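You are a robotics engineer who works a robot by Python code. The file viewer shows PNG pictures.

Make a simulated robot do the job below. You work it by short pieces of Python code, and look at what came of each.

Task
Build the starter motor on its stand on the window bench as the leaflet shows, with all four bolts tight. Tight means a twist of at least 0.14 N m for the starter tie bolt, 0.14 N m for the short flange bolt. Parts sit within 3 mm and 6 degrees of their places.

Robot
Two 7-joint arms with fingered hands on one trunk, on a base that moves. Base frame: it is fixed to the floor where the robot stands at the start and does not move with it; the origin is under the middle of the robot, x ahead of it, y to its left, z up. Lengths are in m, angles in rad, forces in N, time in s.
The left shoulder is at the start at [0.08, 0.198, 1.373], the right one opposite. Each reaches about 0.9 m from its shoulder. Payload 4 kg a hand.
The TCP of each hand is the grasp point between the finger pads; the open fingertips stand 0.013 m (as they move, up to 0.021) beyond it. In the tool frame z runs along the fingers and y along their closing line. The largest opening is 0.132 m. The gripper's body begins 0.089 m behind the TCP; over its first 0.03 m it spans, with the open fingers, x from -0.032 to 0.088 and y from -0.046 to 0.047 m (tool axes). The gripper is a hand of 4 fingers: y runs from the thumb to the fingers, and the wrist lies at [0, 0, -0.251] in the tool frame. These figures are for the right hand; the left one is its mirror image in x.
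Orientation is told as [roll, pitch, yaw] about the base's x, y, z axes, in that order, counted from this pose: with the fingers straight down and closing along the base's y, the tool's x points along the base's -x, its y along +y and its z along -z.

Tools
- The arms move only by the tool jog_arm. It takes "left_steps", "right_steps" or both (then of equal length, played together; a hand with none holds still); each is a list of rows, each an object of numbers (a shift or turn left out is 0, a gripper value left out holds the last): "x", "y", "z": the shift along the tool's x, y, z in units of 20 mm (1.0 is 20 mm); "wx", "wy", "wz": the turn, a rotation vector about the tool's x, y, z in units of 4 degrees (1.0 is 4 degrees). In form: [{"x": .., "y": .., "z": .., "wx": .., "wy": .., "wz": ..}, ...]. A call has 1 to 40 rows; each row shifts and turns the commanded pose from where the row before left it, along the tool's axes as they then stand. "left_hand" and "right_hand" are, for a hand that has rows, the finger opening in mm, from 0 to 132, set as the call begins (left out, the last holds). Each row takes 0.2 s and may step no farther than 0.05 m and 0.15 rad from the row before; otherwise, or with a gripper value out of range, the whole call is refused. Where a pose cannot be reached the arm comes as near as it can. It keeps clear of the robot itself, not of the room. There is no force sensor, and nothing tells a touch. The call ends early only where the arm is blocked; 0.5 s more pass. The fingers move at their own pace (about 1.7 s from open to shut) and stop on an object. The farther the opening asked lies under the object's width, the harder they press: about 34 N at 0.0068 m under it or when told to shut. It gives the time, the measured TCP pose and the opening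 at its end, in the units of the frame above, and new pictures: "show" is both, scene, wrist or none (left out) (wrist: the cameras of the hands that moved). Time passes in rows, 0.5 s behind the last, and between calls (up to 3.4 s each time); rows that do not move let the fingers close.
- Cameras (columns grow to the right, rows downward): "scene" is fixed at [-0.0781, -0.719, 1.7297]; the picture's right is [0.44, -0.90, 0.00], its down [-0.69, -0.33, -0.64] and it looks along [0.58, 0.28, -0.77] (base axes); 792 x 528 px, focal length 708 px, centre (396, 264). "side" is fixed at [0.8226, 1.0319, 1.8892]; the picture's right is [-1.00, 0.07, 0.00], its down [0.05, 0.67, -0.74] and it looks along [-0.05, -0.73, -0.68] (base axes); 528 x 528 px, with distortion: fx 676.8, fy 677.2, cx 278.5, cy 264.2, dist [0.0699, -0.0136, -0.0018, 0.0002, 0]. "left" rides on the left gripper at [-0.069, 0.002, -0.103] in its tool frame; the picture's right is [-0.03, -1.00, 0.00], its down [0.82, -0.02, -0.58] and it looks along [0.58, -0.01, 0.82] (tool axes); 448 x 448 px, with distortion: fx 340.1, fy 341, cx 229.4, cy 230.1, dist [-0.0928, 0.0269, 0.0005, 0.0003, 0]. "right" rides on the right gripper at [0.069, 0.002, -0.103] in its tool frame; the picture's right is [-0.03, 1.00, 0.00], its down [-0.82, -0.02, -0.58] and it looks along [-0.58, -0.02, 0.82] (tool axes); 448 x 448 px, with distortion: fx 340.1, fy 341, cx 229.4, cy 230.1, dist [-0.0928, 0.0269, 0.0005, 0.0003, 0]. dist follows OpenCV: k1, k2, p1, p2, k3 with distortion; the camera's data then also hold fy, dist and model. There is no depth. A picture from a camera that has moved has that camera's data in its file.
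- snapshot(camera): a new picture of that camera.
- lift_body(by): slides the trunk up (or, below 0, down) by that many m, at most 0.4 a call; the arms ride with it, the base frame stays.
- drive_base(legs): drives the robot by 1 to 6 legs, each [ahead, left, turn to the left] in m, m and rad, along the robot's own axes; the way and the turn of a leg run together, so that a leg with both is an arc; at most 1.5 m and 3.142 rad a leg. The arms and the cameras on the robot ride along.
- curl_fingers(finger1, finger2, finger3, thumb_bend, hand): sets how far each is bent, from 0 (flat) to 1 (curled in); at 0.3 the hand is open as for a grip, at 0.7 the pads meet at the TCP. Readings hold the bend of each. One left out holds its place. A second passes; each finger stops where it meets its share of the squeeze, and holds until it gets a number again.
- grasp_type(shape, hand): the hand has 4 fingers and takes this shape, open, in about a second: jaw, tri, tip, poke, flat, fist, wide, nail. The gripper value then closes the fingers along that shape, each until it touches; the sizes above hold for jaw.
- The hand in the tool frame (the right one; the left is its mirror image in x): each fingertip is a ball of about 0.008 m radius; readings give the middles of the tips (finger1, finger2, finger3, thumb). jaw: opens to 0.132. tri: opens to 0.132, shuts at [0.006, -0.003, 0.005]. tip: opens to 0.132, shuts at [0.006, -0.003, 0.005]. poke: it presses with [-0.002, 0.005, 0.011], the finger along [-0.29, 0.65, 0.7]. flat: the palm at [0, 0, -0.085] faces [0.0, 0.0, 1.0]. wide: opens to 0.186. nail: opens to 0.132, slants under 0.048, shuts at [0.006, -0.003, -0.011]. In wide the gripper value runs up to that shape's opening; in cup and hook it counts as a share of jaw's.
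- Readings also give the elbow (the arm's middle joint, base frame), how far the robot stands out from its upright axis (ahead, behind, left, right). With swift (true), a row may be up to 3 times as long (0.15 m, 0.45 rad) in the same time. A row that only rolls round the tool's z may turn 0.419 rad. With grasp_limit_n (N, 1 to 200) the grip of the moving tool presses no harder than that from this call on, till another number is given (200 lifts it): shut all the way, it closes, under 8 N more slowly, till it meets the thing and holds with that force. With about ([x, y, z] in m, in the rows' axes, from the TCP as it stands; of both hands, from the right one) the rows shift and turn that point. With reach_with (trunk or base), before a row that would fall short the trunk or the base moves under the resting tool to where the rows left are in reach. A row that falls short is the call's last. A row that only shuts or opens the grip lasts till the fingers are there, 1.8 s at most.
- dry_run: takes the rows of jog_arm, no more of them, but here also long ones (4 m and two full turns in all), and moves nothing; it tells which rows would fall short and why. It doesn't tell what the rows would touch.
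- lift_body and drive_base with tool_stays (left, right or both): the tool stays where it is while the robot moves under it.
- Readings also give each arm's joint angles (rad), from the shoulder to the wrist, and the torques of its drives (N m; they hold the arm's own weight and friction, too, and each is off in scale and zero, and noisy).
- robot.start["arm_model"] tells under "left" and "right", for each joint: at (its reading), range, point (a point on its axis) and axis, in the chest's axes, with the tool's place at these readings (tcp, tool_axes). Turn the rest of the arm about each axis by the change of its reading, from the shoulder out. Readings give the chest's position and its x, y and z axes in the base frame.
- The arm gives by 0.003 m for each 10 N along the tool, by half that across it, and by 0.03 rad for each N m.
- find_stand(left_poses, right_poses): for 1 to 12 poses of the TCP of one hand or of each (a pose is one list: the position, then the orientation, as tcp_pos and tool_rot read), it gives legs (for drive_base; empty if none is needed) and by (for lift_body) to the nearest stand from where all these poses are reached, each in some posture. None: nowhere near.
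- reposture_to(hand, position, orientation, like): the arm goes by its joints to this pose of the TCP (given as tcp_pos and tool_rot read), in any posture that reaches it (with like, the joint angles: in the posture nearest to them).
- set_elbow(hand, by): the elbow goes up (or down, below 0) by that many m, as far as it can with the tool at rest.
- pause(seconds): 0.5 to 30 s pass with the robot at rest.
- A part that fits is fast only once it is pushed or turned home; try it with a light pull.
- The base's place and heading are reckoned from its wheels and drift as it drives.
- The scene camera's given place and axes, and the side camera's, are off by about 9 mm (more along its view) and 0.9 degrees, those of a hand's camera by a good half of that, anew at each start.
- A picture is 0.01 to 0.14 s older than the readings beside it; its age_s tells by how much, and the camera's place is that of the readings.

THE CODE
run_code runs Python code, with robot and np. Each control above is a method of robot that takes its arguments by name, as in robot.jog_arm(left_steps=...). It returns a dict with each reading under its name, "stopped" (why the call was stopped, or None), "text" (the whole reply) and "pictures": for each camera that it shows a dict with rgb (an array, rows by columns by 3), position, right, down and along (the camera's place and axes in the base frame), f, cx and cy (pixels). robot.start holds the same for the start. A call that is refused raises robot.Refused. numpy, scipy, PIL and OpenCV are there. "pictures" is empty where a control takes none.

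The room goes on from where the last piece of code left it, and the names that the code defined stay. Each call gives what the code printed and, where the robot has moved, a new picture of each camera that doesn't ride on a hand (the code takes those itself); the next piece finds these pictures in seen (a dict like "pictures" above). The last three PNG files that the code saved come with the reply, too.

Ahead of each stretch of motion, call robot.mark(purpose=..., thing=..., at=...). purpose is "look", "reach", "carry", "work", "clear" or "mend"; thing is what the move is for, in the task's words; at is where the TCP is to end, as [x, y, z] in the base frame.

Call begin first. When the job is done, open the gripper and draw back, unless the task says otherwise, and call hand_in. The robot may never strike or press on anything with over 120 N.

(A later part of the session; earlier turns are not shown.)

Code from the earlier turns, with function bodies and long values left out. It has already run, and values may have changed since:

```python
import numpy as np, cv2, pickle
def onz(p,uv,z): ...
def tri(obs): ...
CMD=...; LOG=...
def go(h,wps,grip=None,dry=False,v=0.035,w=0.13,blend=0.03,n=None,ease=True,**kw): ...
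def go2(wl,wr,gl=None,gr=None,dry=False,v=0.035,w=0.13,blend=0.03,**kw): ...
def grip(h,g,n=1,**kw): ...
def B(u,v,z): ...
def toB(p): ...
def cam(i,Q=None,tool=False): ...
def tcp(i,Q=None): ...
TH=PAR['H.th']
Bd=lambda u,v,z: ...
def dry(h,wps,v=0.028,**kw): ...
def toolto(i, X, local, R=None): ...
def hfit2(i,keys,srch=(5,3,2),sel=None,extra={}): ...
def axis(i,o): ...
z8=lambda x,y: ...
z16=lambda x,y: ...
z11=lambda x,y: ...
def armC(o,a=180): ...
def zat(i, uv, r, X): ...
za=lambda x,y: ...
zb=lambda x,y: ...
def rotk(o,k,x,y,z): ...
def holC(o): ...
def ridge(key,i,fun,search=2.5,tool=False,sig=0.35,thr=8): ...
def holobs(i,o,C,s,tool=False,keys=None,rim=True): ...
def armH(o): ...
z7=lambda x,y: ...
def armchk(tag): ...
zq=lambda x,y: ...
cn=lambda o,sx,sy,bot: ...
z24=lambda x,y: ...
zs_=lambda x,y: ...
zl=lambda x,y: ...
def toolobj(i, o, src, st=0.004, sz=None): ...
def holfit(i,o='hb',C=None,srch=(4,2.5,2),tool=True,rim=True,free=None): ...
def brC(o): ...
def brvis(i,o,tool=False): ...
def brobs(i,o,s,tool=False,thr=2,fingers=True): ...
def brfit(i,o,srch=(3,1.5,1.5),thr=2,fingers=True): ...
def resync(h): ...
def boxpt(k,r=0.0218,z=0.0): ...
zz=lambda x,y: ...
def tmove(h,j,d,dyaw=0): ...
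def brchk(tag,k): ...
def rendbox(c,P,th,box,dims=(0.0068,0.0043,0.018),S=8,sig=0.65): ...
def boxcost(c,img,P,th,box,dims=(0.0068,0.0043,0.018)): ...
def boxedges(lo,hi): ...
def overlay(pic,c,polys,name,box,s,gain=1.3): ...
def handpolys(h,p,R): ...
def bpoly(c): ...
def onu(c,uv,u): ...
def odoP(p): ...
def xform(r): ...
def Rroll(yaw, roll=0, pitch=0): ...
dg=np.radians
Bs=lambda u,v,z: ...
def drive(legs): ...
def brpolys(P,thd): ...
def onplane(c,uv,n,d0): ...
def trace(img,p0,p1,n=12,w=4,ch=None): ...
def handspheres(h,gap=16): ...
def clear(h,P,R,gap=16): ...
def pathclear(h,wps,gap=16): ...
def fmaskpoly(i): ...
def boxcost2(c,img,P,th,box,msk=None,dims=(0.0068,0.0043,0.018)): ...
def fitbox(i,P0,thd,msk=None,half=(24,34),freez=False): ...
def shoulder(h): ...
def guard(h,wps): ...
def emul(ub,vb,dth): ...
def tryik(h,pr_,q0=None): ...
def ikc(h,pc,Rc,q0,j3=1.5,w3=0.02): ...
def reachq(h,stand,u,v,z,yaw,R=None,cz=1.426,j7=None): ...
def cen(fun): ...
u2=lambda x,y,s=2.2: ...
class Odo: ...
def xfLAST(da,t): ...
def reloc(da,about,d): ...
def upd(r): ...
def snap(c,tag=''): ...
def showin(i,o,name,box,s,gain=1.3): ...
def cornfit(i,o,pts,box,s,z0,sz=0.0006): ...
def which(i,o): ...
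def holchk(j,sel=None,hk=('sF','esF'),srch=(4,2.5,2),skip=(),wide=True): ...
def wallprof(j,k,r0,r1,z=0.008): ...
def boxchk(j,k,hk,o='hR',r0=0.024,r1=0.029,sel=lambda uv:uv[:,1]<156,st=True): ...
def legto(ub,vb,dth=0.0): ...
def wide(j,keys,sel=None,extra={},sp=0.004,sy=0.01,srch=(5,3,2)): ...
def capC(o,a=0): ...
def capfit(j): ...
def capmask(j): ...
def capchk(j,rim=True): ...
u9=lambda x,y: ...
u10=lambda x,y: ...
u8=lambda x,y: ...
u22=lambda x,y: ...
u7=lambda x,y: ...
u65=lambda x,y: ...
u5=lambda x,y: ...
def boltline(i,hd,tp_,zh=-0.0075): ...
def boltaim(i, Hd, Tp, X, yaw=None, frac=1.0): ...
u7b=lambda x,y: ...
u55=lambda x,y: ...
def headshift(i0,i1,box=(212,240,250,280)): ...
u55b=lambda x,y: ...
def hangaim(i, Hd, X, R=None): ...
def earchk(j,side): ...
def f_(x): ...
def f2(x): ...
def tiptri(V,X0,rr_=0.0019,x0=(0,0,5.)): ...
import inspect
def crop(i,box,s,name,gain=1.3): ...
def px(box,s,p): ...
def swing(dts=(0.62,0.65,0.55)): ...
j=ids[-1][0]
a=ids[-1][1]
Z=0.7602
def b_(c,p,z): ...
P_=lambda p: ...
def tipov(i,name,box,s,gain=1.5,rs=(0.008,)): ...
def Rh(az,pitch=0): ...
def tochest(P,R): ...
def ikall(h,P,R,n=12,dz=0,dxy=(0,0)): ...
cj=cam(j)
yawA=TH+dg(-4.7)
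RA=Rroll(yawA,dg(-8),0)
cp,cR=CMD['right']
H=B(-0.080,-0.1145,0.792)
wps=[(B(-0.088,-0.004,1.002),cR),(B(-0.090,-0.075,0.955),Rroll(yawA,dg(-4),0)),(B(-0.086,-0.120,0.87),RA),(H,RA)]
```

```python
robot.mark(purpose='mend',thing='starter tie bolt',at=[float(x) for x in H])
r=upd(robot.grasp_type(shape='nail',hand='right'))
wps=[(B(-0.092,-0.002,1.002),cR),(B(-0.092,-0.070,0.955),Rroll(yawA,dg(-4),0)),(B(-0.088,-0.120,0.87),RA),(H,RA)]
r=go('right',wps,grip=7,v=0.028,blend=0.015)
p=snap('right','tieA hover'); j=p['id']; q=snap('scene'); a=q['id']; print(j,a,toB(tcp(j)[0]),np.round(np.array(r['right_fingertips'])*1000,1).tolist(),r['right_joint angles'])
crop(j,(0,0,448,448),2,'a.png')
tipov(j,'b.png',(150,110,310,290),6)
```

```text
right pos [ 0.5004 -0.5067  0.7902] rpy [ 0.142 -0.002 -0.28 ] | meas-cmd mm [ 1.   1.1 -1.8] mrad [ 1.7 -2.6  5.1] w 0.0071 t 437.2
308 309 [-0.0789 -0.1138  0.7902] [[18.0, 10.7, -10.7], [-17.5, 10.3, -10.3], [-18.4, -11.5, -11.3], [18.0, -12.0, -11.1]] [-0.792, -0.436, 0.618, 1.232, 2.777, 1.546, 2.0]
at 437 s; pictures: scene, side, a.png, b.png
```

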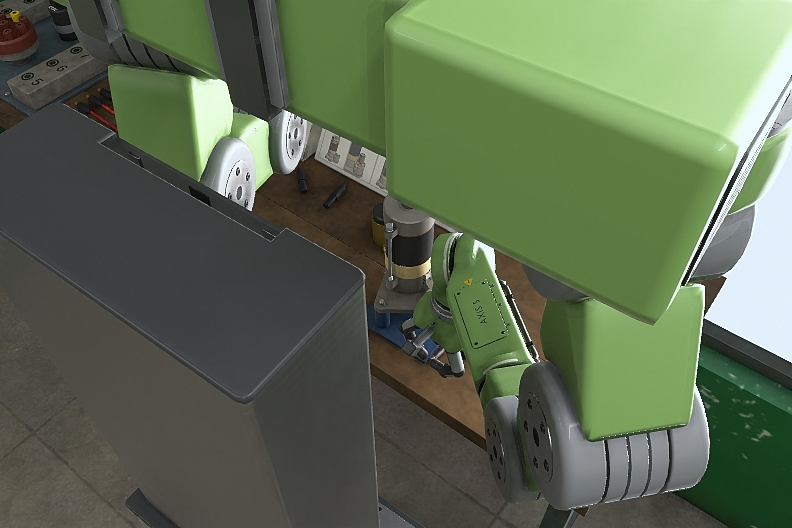

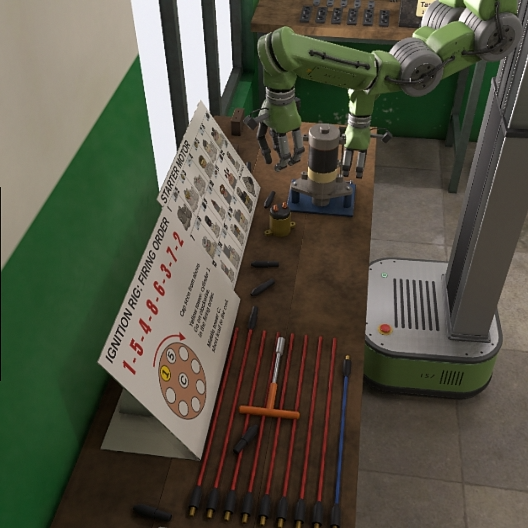

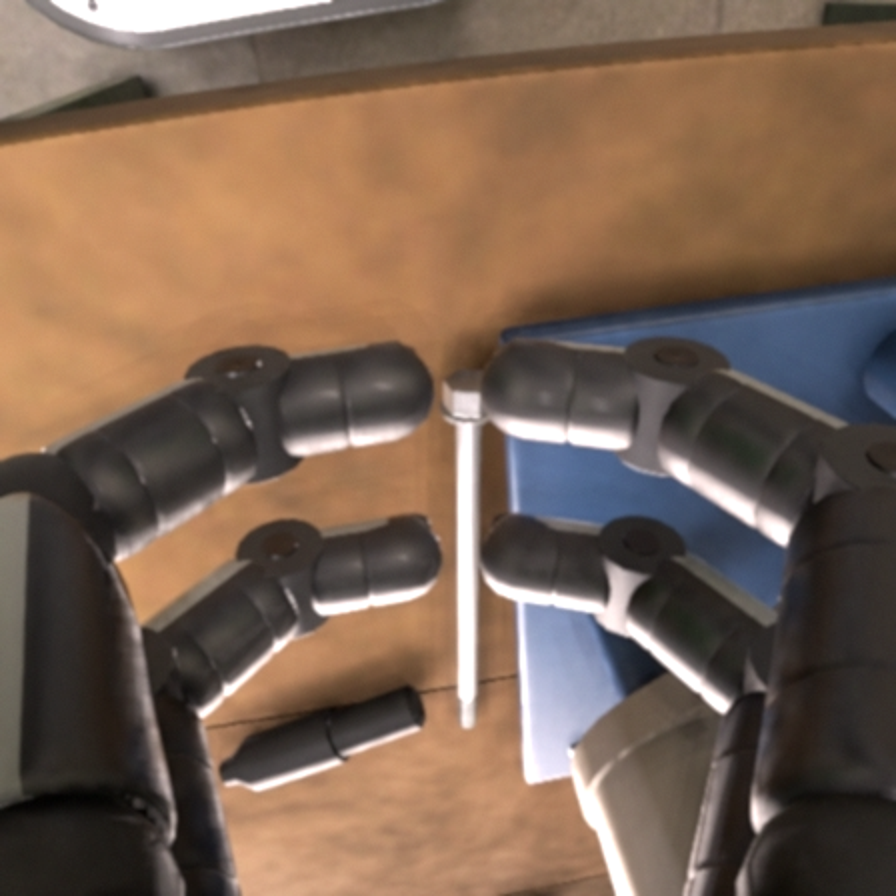

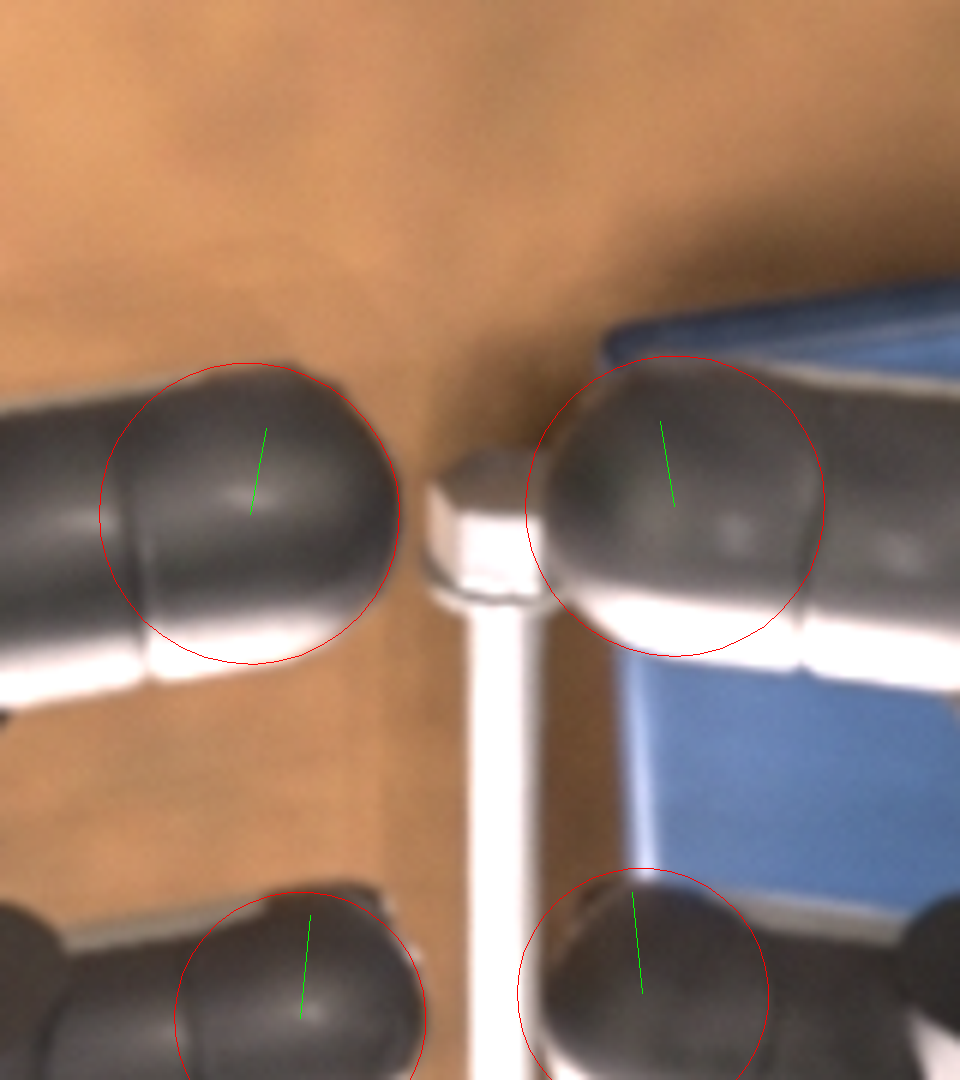

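```python
c=cam(j); P6=lambda p:px((150,110),6,p); P2=lambda p:px((0,0),2,p)
print('head top centre',b_(c,P6((490,483)),Z+.0063))
print('flange top far edge',b_(c,P6((495,613)),Z+.0128))
print('shank',b_(c,P6((503,700)),Z+.006),b_(c,P6((503,1000)),Z+.005),b_(c,P2((467,697)),Z+.003),'tip',b_(c,P2((467,727)),Z+.004))
for hh in (0.006,0.008):
    print('plate top edge',b_(c,P6((640,700)),Z+hh),b_(c,P6((648,860)),Z+hh),b_(c,P2((528,780)),Z+hh))
print('plate bottom edge',b_(c,P6((615,700)),Z),b_(c,P6((623,860)),Z),'front bottom',b_(c,P6((612,330)),Z),b_(c,P6((950,278)),Z))
print('front top', b_(c,P6((950,315)),Z+.006), b_(c,P6((950,315)),Z+.008))
print('boot',[b_(c,P2(p),Z+.007).tolist() for p in [(412,688),(425,715),(222,770)]])
print('bench edge',[b_(c,P2(p),Z).tolist() for p in [(450,75),(100,132),(850,45)]])
crop(j,(190,160,300,400),4,'a.png',1.0)
```

```text
head top centre [ -79.2 -109.4  766.5]
flange top far edge [ -72.3 -110.6  773. ]
shank [ -59.8 -110.   766.2] [ -27.3 -112.4  765.2] [  37.6 -117.5  763.2] tip [  52.9 -118.9  764.2]
plate top edge [-57.8 -99.2 766.2] [-41.4 -99.1 766.2] [ 91.3 -99.2 766.2]
plate top edge [-59.2 -99.5 768.2] [-43.1 -99.5 768.2] [ 87.5 -99.6 768.2]
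plate bottom edge [ -53.8 -100.2  760.2] [ -36.7 -100.3  760.2] front bottom [-86.8 -98.8 760.2] [-87.3 -73.1 760.2]
front top [-87.2 -75.2 766.2] [-88.2 -75.9 768.2]
boot [[22.5, -133.9, 767.2], [37.5, -131.7, 767.2], [49.5, -200.4, 767.2]]
bench edge [[-138.1, -105.9, 760.2], [-136.6, -168.9, 760.2], [-137.3, -27.7, 760.2]]
at 437 s; pictures: a.png
```

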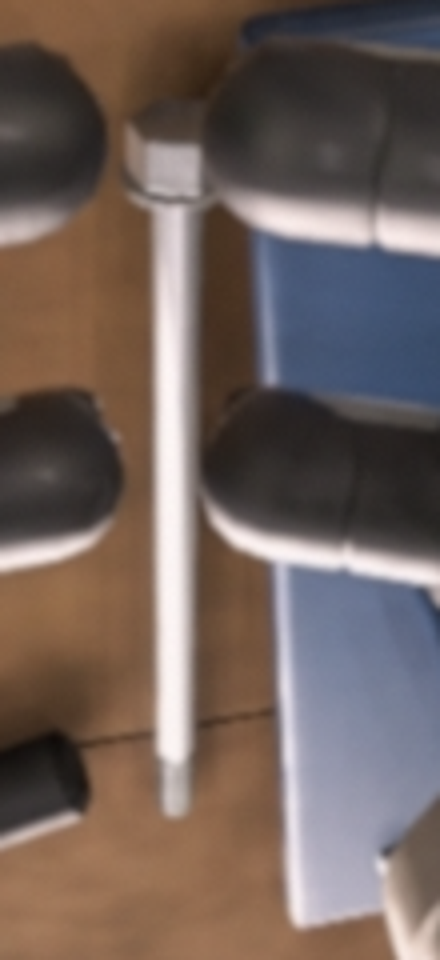

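```python
tgt=toolto(j,B(-0.0605,-0.1118,Z+0.004),[-0.018,0,-0.001]); cR=CMD['right'][1]; print(toB(tgt))
robot.mark(purpose='mend',thing='starter tie bolt',at=[float(x) for x in tgt])
r=go('right',[(tgt,cR)],n=5)
p=snap('right','tieA astride'); j=p['id']; print(j,toB(tcp(j)[0]),np.round(np.array(r['right_fingertips'])*1000,1).tolist(),r['right_joint torques'])
tp,tR=tcp(j); print('nail mid',toB(tp+tR@[-0.018,0,-0.001]))
tipov(j,'b.png',(150,170,310,330),6,1.2)
crop(j,(0,0,448,448),2,'a.png')
```

```text
[-0.0795 -0.111   0.765 ]
right pos [ 0.5019 -0.5043  0.7631] rpy [ 0.142 -0.002 -0.281] | meas-cmd mm [ 1.2  0.2 -1.9] mrad [ 1.7 -2.6  4.1] w 0.0071 t 438.5
310 [-0.0782 -0.111   0.7632] [[18.0, 10.7, -10.7], [-17.5, 10.3, -10.3], [-18.4, -11.5, -11.3], [18.0, -12.0, -11.1]] [-0.28, 5.87, 7.77, 6.01, 0.2, -0.01, 0.1]
nail mid [-0.0603 -0.1126  0.7642]
at 439 s; pictures: scene, side, b.png, a.png
```

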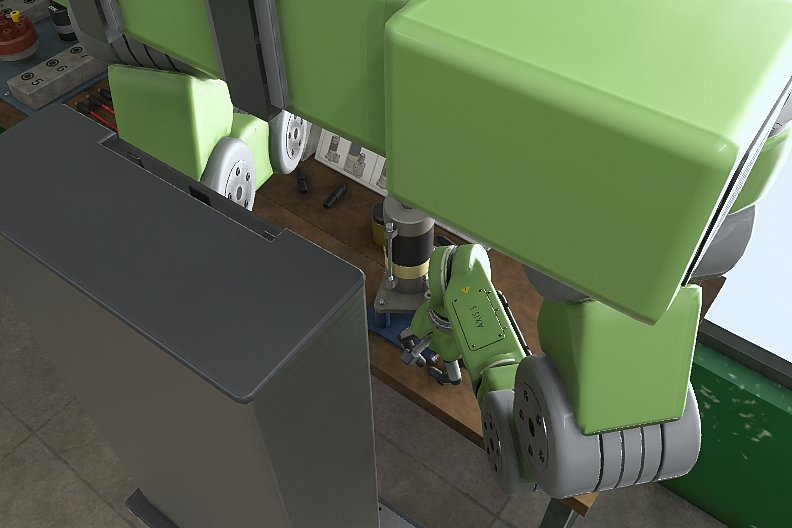

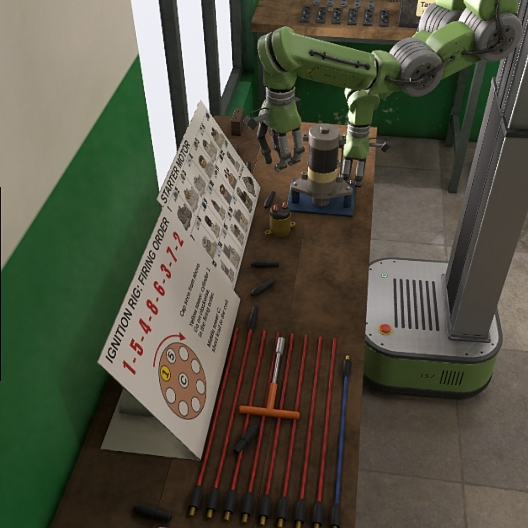

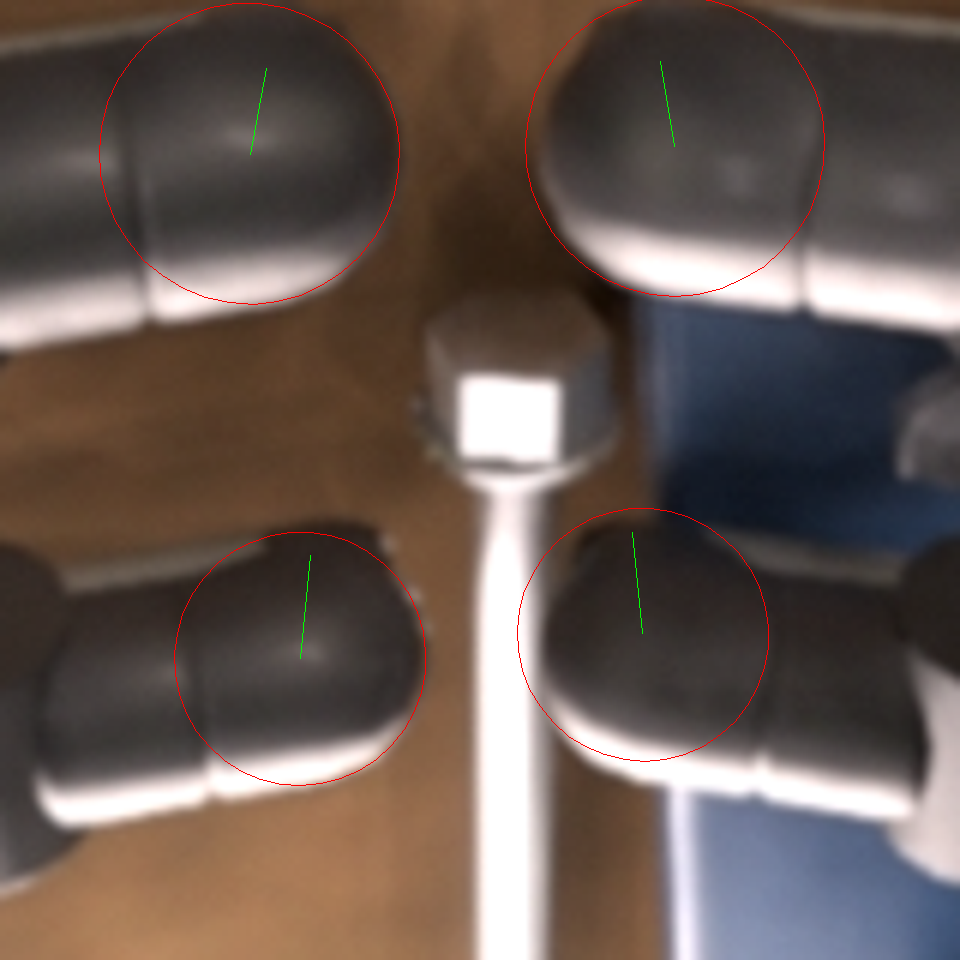

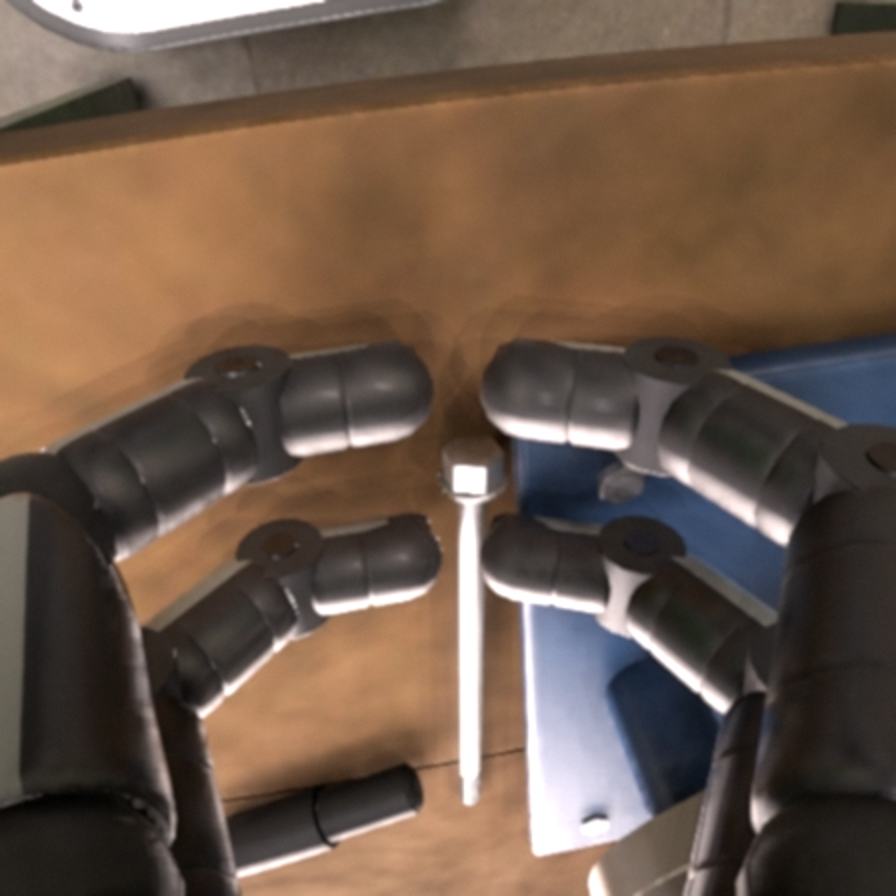

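```python
r=grip('right',0,grasp_limit_n=5)
p=snap('right','tieA hooked'); j=p['id']
tipov(j,'a.png',(180,210,290,320),7,1.2)
cp,cR=CMD['right']; nl=np.array([-0.018,0,-0.001]); N0=cp+cR@nl
R1=Rroll(TH+dg(-1),dg(-3),0); t1=N0+Bd(-38,-11,0.0)-R1@nl
robot.mark(purpose='mend',thing='starter tie bolt',at=[float(x) for x in t1])
guard('right',[(t1,R1)])
r=go('right',[(t1,R1)],n=8)
p=snap('right','tieA dragged'); j=p['id']; print(j,toB(tcp(j)[0]),np.round(np.array(r['right_fingertips'])*1000,1).tolist(),r['right_joint torques'])
tipov(j,'b.png',(180,210,290,320),7,1.2)
crop(j,(0,0,448,448),2,'c.png')
```

```text
right pos [ 0.5016 -0.5027  0.7622] rpy [ 0.142 -0.004 -0.281] | meas-cmd mm [ 1.   1.8 -2.8] mrad [ 1.2 -4.5  4.1] w 0.0 t 440.1
tips [[18.3, 4.6, -10.8], [-17.9, 7.3, -10.6], [-18.0, -8.0, -10.0], [18.1, -7.3, -12.5]] [0.76, 0.74, 0.74, 0.87]
guard (r,dz,margin) [(0.289, -0.667, 0.039)]
right pos [ 0.4618 -0.507   0.7611] rpy [ 0.058 -0.003 -0.218] | meas-cmd mm [ 0.9  1.8 -3.9] mrad [ 4.9 -4.2  2.5] w 0.0 t 442.0
312 [-0.1168 -0.1217  0.7614] [[18.3, 4.6, -10.8], [-17.9, 7.3, -10.6], [-18.0, -8.0, -10.0], [18.1, -7.3, -12.5]] [-0.29, 5.13, 6.71, 4.54, 0.31, 0.34, 0.09]
at 442 s; pictures: scene, side, a.png, b.png, c.png
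```

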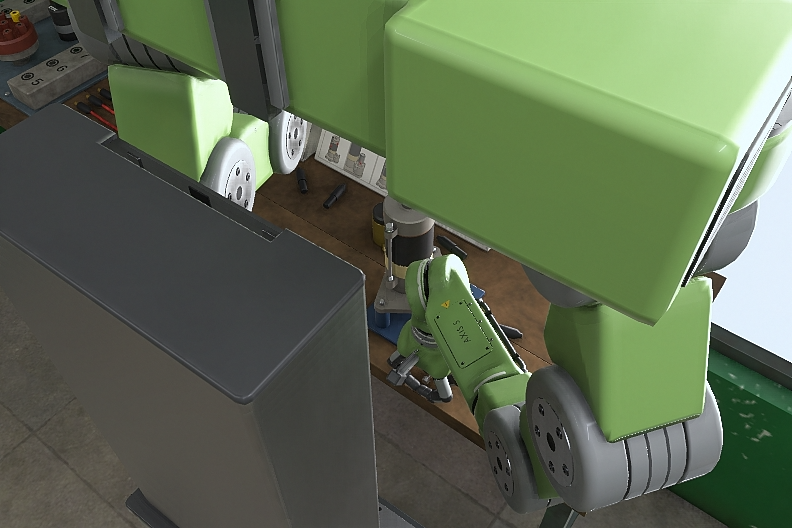

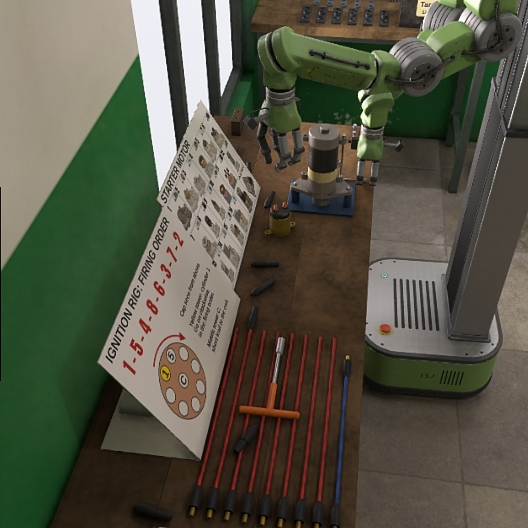

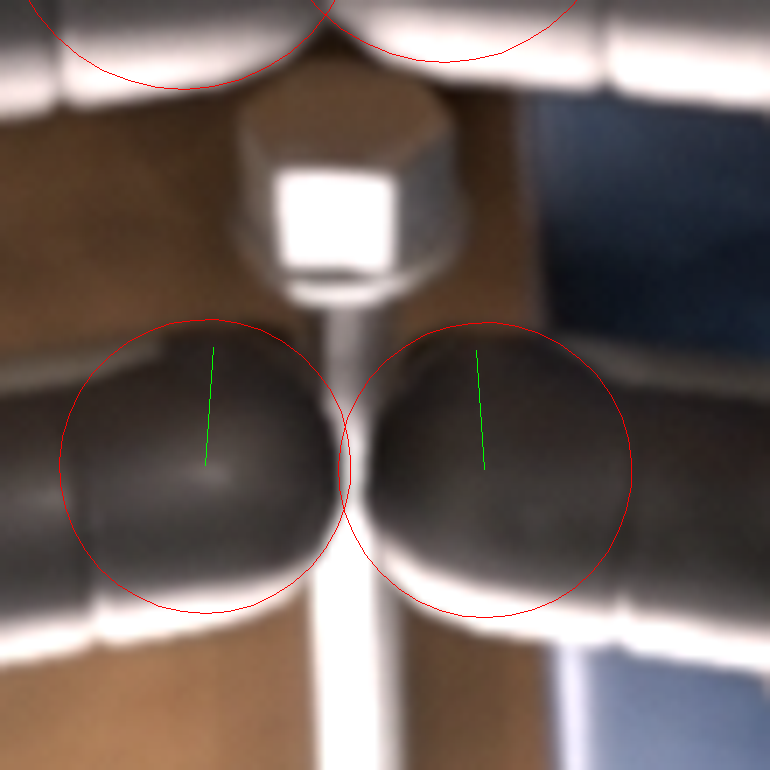

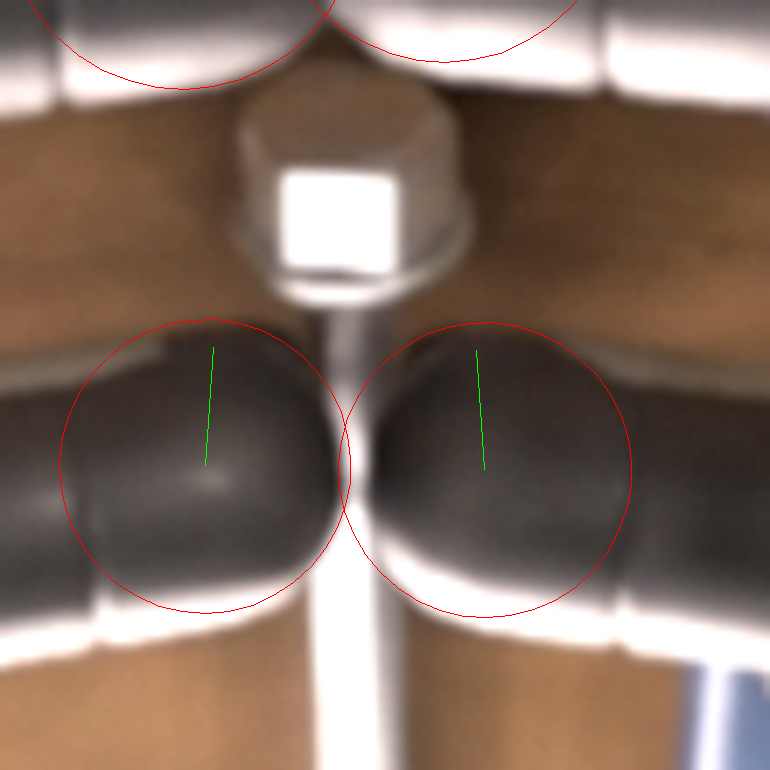

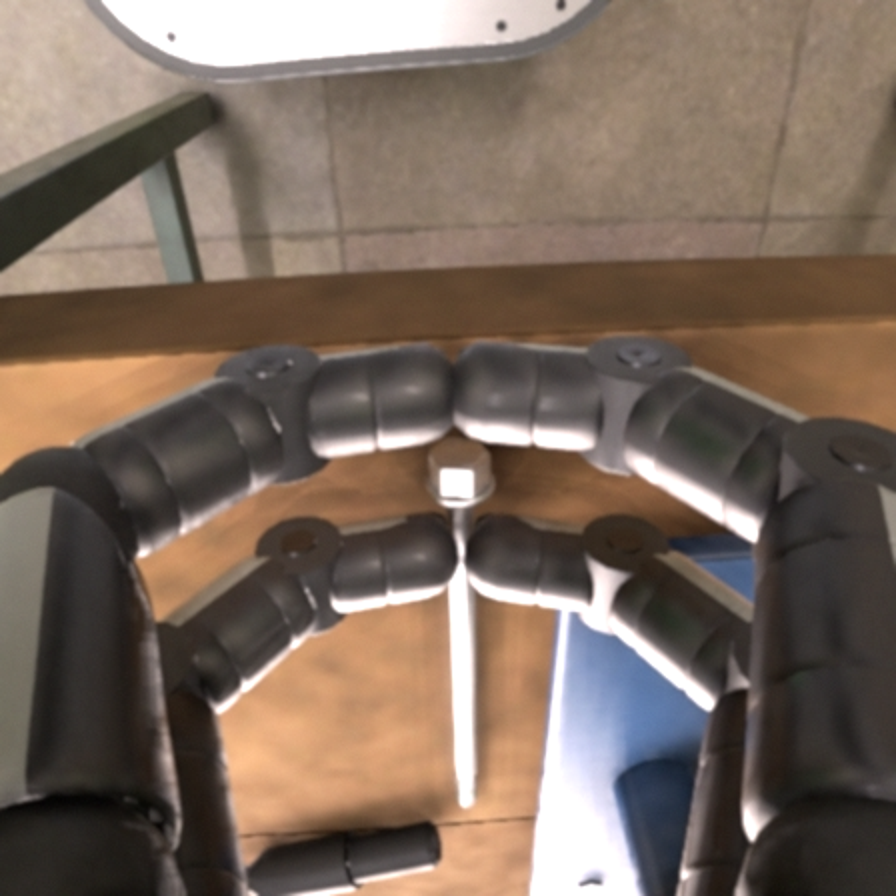

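```python
c=cam(j); P7=lambda p:px((180,210),7,p)
Hd=onz(c,P7((348,128)),Z+.0065); Tp=onz(c,P2((466,806)),Z+.004); print(toB(Hd),toB(Tp))
d_=Tp-Hd; yawb=np.arctan2(d_[1],d_[0]); print(np.degrees(yawb-TH))
tp,tR=tcp(j); cp,cR=CMD['right']; print(tR.T@(Hd-tp)*1000, tR.T@(Tp-tp)*1000)
R2=Rroll(yawb-0.0025,dg(-3),dg(1.5)); print(np.round(R2[2],3))
e_=np.array([np.cos(yawb),np.sin(yawb),0])
Xn=Hd+e_*(0.008+0.0095); Xn[2]=Z+0.0024
t2=toolto(j,Xn,[0.018,0,-0.001],R2)+[0,0,-0.0012]; print(toB(t2),toB(cp))
print(np.round([toB(t2+R2@[s*0.018,0,-0.001]) for s in (1,-1)],4))
```

```text
[-0.118  -0.122   0.7667] [ 0.0123 -0.1231  0.7642]
-0.4833562314356686
[ 1.1555  0.0263 -5.3037] [-129.0787    0.6399   -2.2701]
[ 0.026  0.052 -0.998]
[-0.0833 -0.1237  0.7636] [-0.1176 -0.1233  0.765 ]
[[-0.1013 -0.1236  0.765 ]
 [-0.0653 -0.124   0.7641]]
at 442 s; pictures: none, as the robot has not moved
```

```python
robot.mark(purpose='mend',thing='starter tie bolt',at=[float(x) for x in t2])
r=grip('right',15)
r=go('right',[(0.5*(cp+t2)+[0,0,0.004],R2),(t2,R2)],n=6,blend=0.015)
p=snap('right','tieA astride2'); j=p['id']; print(j,toB(tcp(j)[0]),np.round(np.array(r['right_fingertips'])*1000,1).tolist(),r['right_joint torques'])
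tp,tR=tcp(j); print(np.round([toB(tp+tR@[s*0.018,0,-0.001]) for s in (1,-1)],4))
tipov(j,'b.png',(150,130,310,330),5,1.2)
crop(j,(0,0,448,448),2,'c.png')
```

```text
right pos [ 0.4618 -0.507   0.7606] rpy [ 0.058 -0.001 -0.219] | meas-cmd mm [ 0.9  1.8 -4.4] mrad [ 5.3 -2.2  1.5] w 0.0144 t 443.0
tips [[17.5, 14.7, -11.2], [-18.5, 15.2, -10.4], [-17.8, -15.7, -10.7], [18.2, -16.1, -11.3]] [0.71, 0.71, 0.71, 0.55]
right pos [ 0.4945 -0.5142  0.7609] rpy [ 0.064  0.024 -0.209] | meas-cmd mm [ 0.1  2.  -2.7] mrad [10.9 -4.6  4. ] w 0.0148 t 444.7
313 [-0.0831 -0.122   0.7612] [[17.5, 15.4, -11.2], [-17.7, 13.8, -12.4], [-17.8, -15.7, -10.7], [18.2, -16.1, -11.3]] [0.06, 5.91, 7.64, 5.32, 0.08, -0.03, 0.18]
[[-0.1011 -0.122   0.7626]
 [-0.0651 -0.1222  0.7617]]
at 445 s; pictures: scene, side, b.png, c.png
```

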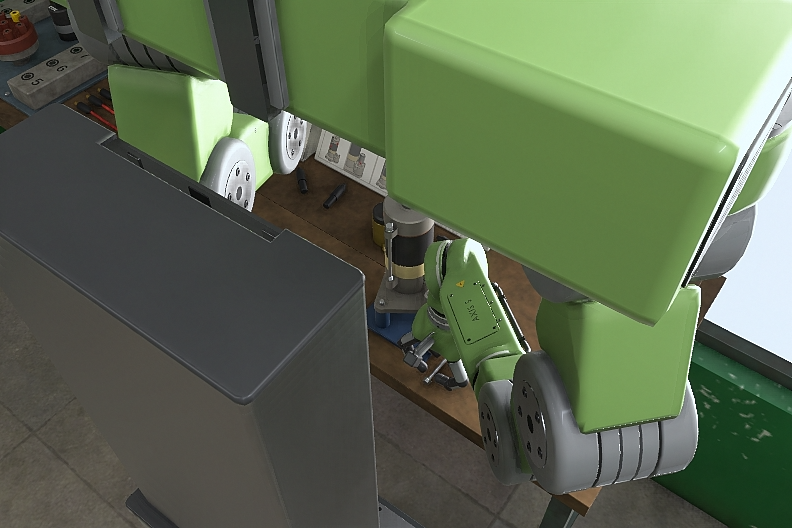

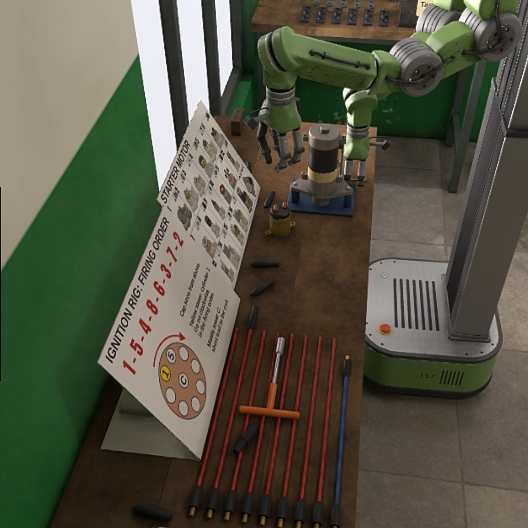

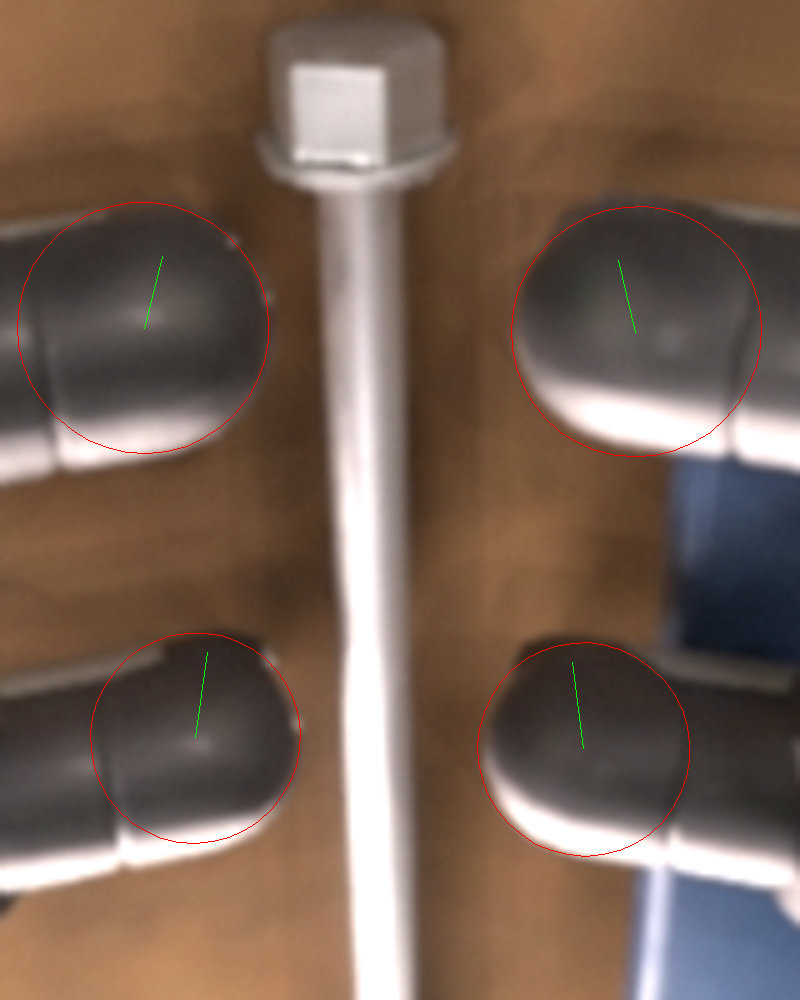

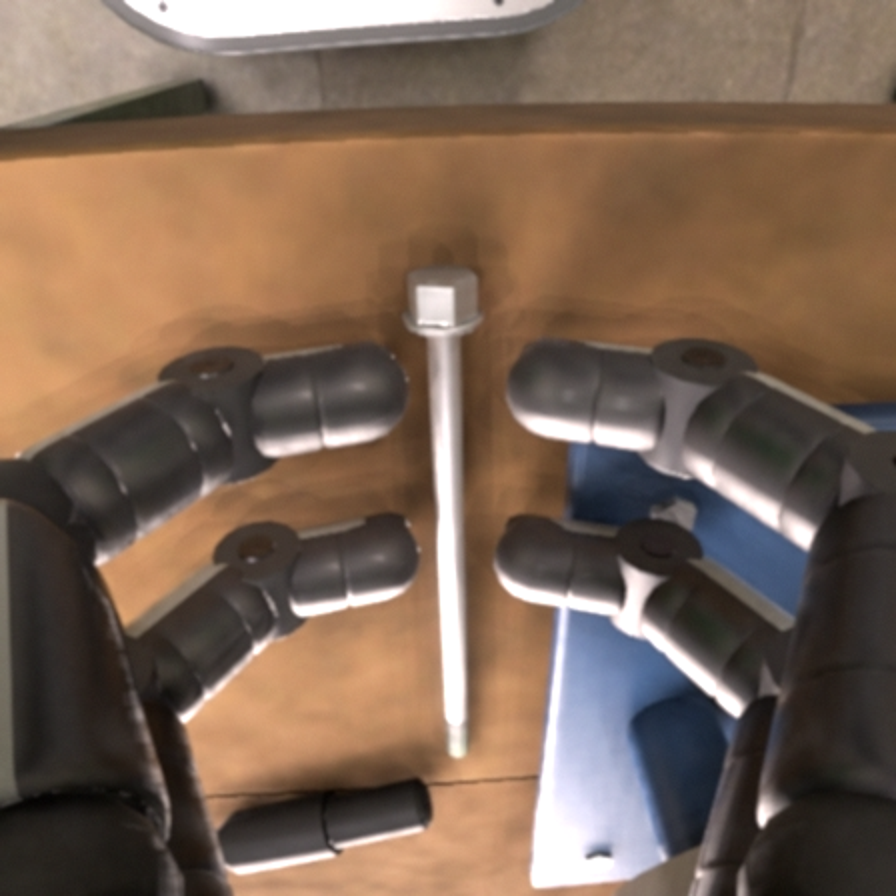

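```python
cp,cR=CMD['right']
r=go('right',[(cp+Bd(0,-1.3,0),cR)],n=4,grip=0,grasp_limit_n=7)
r=grip('right',0)
p=snap('right','tieA caged'); j0=p['id']
tipov(j0,'a.png',(170,120,290,330),4.5,1.2)
cp,cR=CMD['right']; t3=cp+Bd(0,-2,10)
robot.mark(purpose='mend',thing='starter tie bolt',at=[float(x) for x in t3])
r=go('right',[(t3,cR)],n=3)
p=snap('right','tieA lifted'); j=p['id']; print(j,toB(tcp(j)[0]),np.round(np.array(r['right_fingertips'])*1000,1).tolist(),r['right_joint torques'])
tipov(j,'b.png',(170,120,290,330),4.5,1.2)
crop(j,(0,0,448,448),2,'c.png')
```

```text
right pos [ 0.4952 -0.5142  0.7599] rpy [ 0.062  0.027 -0.208] | meas-cmd mm [ 1.   3.2 -3.7] mrad [ 9.6 -1.2  5. ] w 0.0004 t 446.4
right pos [ 0.4952 -0.5142  0.7598] rpy [ 0.061  0.025 -0.208] | meas-cmd mm [ 1.   3.2 -3.8] mrad [ 8.2 -2.9  5.1] w 0.0004 t 446.7
tips [[18.1, 6.3, -10.4], [-18.7, 7.7, -11.0], [-18.2, -7.6, -9.3], [18.4, -7.7, -11.2]] [0.75, 0.74, 0.74, 0.86]
right pos [ 0.4942 -0.5179  0.7708] rpy [ 0.061  0.025 -0.208] | meas-cmd mm [ 0.5  1.5 -2.8] mrad [ 8.2 -2.9  5.1] w 0.0004 t 447.8
315 [-0.0831 -0.1254  0.771 ] [[18.1, 6.3, -10.4], [-18.7, 7.7, -11.0], [-18.2, -7.6, -9.3], [18.4, -7.7, -11.2]] [0.36, 6.58, 8.03, 5.82, 0.17, 0.12, 0.07]
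at 448 s; pictures: scene, side, a.png, b.png, c.png
```

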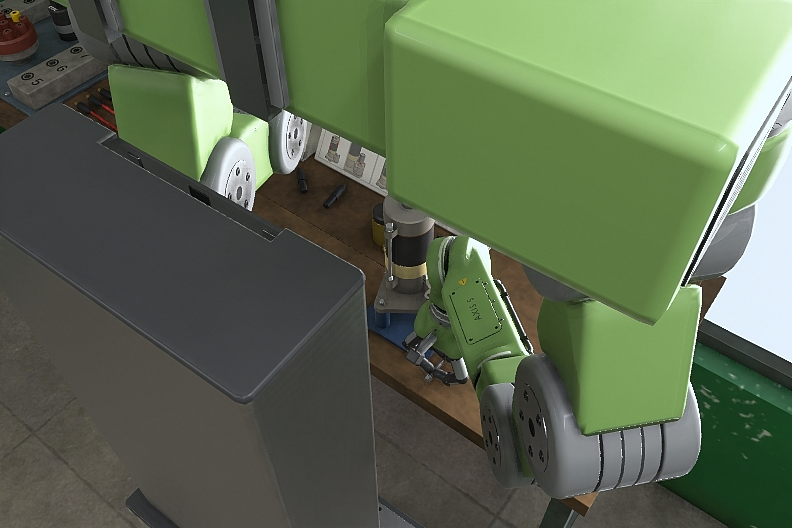

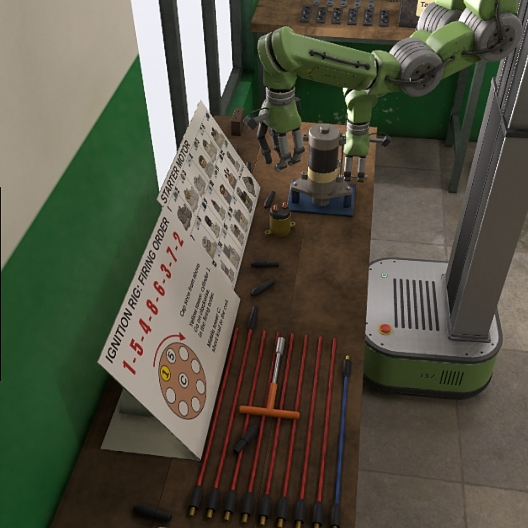

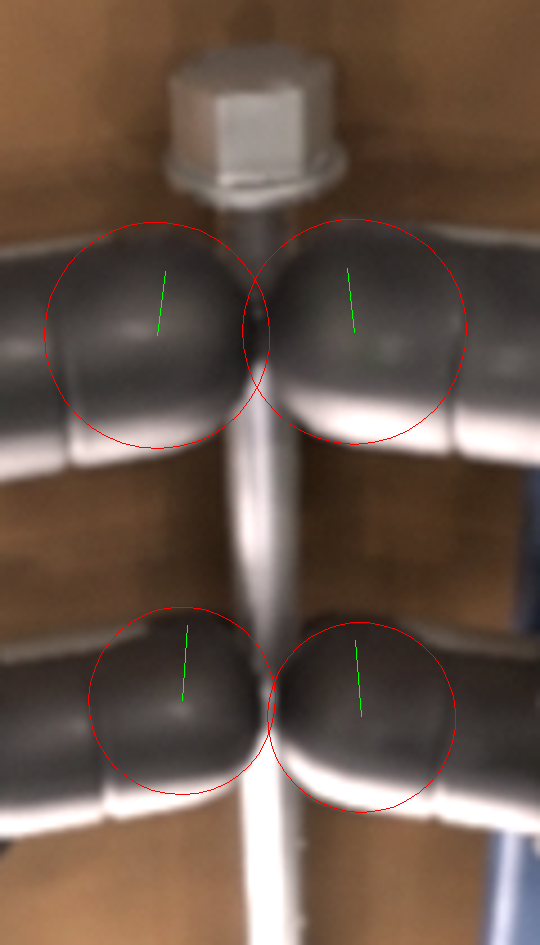

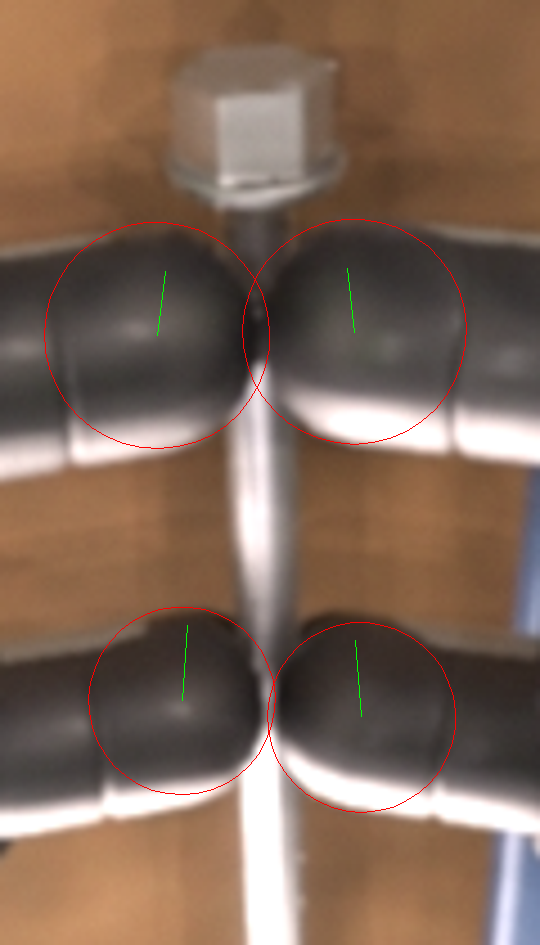

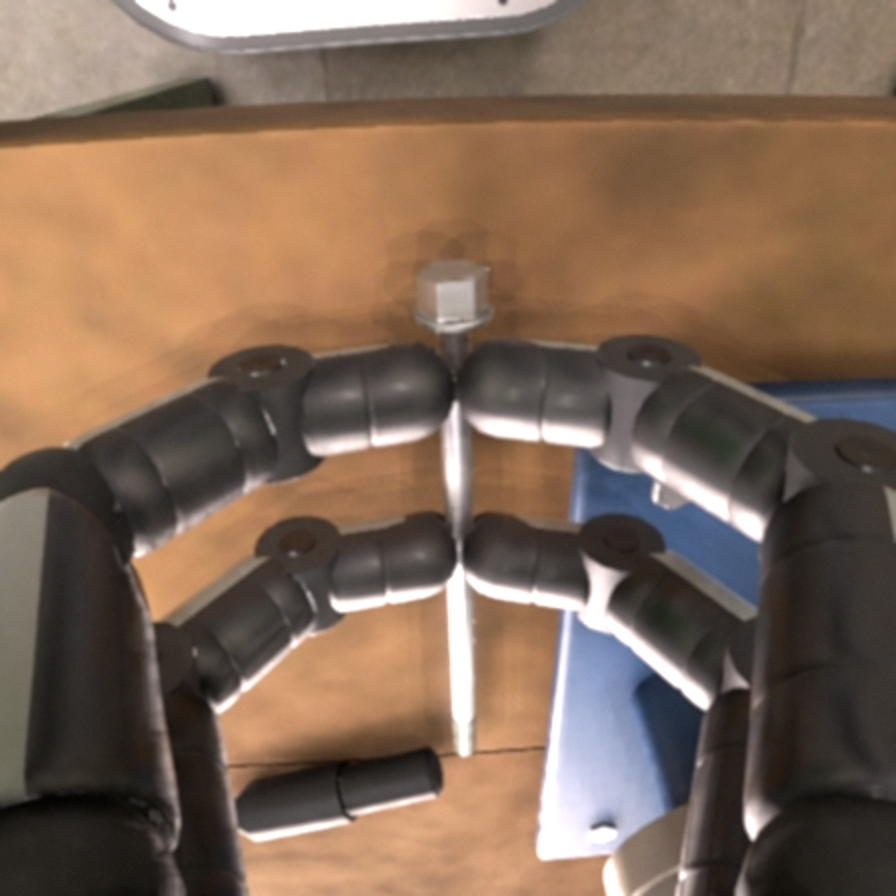

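```python
cp,cR=CMD['right']; t4=cp+Bd(-7,-7,-9.6)
robot.mark(purpose='mend',thing='starter tie bolt',at=[float(x) for x in t4])
r=go('right',[(t4,cR)],n=3)
r=grip('right',9)
t5=t4+cR@np.array([-0.021,0,0])+[0,0,-0.0008]
r=go('right',[(t5,cR)],n=4)
p=snap('right','tieA astride3'); j=p['id']; print(j,toB(tcp(j)[0]),np.round(np.array(r['right_fingertips'])*1000,1).tolist(),r['right_joint torques'])
tp,tR=tcp(j); print(np.round([toB(tp+tR@[s*0.018,0,-0.001]) for s in (1,-1)],4))
crop(j,(0,0,448,448),2,'c.png')
```

```text
right pos [ 0.4871 -0.5222  0.761 ] rpy [ 0.061  0.028 -0.21 ] | meas-cmd mm [ 1.7  2.6 -3. ] mrad [ 8.8 -0.   3.1] w 0.0004 t 448.8
right pos [ 0.4871 -0.5224  0.7605] rpy [ 0.06   0.025 -0.209] | meas-cmd mm [ 1.7  2.4 -3.5] mrad [ 7.2 -2.7  4.1] w 0.0078 t 449.9
tips [[18.0, 13.3, -10.7], [-17.4, 13.3, -10.9], [-17.6, -12.7, -10.6], [17.7, -12.0, -10.5]] [0.72, 0.72, 0.72, 0.58]
right pos [ 0.5065 -0.5273  0.7602] rpy [ 0.06   0.025 -0.211] | meas-cmd mm [ 0.5  2.  -2.4] mrad [ 7.2 -2.7  2.1] w 0.0085 t 451.2
316 [-0.0688 -0.1327  0.7596] [[18.0, 13.3, -10.7], [-17.4, 13.3, -10.9], [-18.1, -12.1, -9.9], [17.7, -12.0, -10.5]] [-0.27, 6.99, 7.96, 5.33, 0.18, 0.08, 0.17]
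[[-0.0867 -0.1326  0.761 ]
 [-0.0508 -0.1329  0.7601]]
at 451 s; pictures: scene, side, c.png
```

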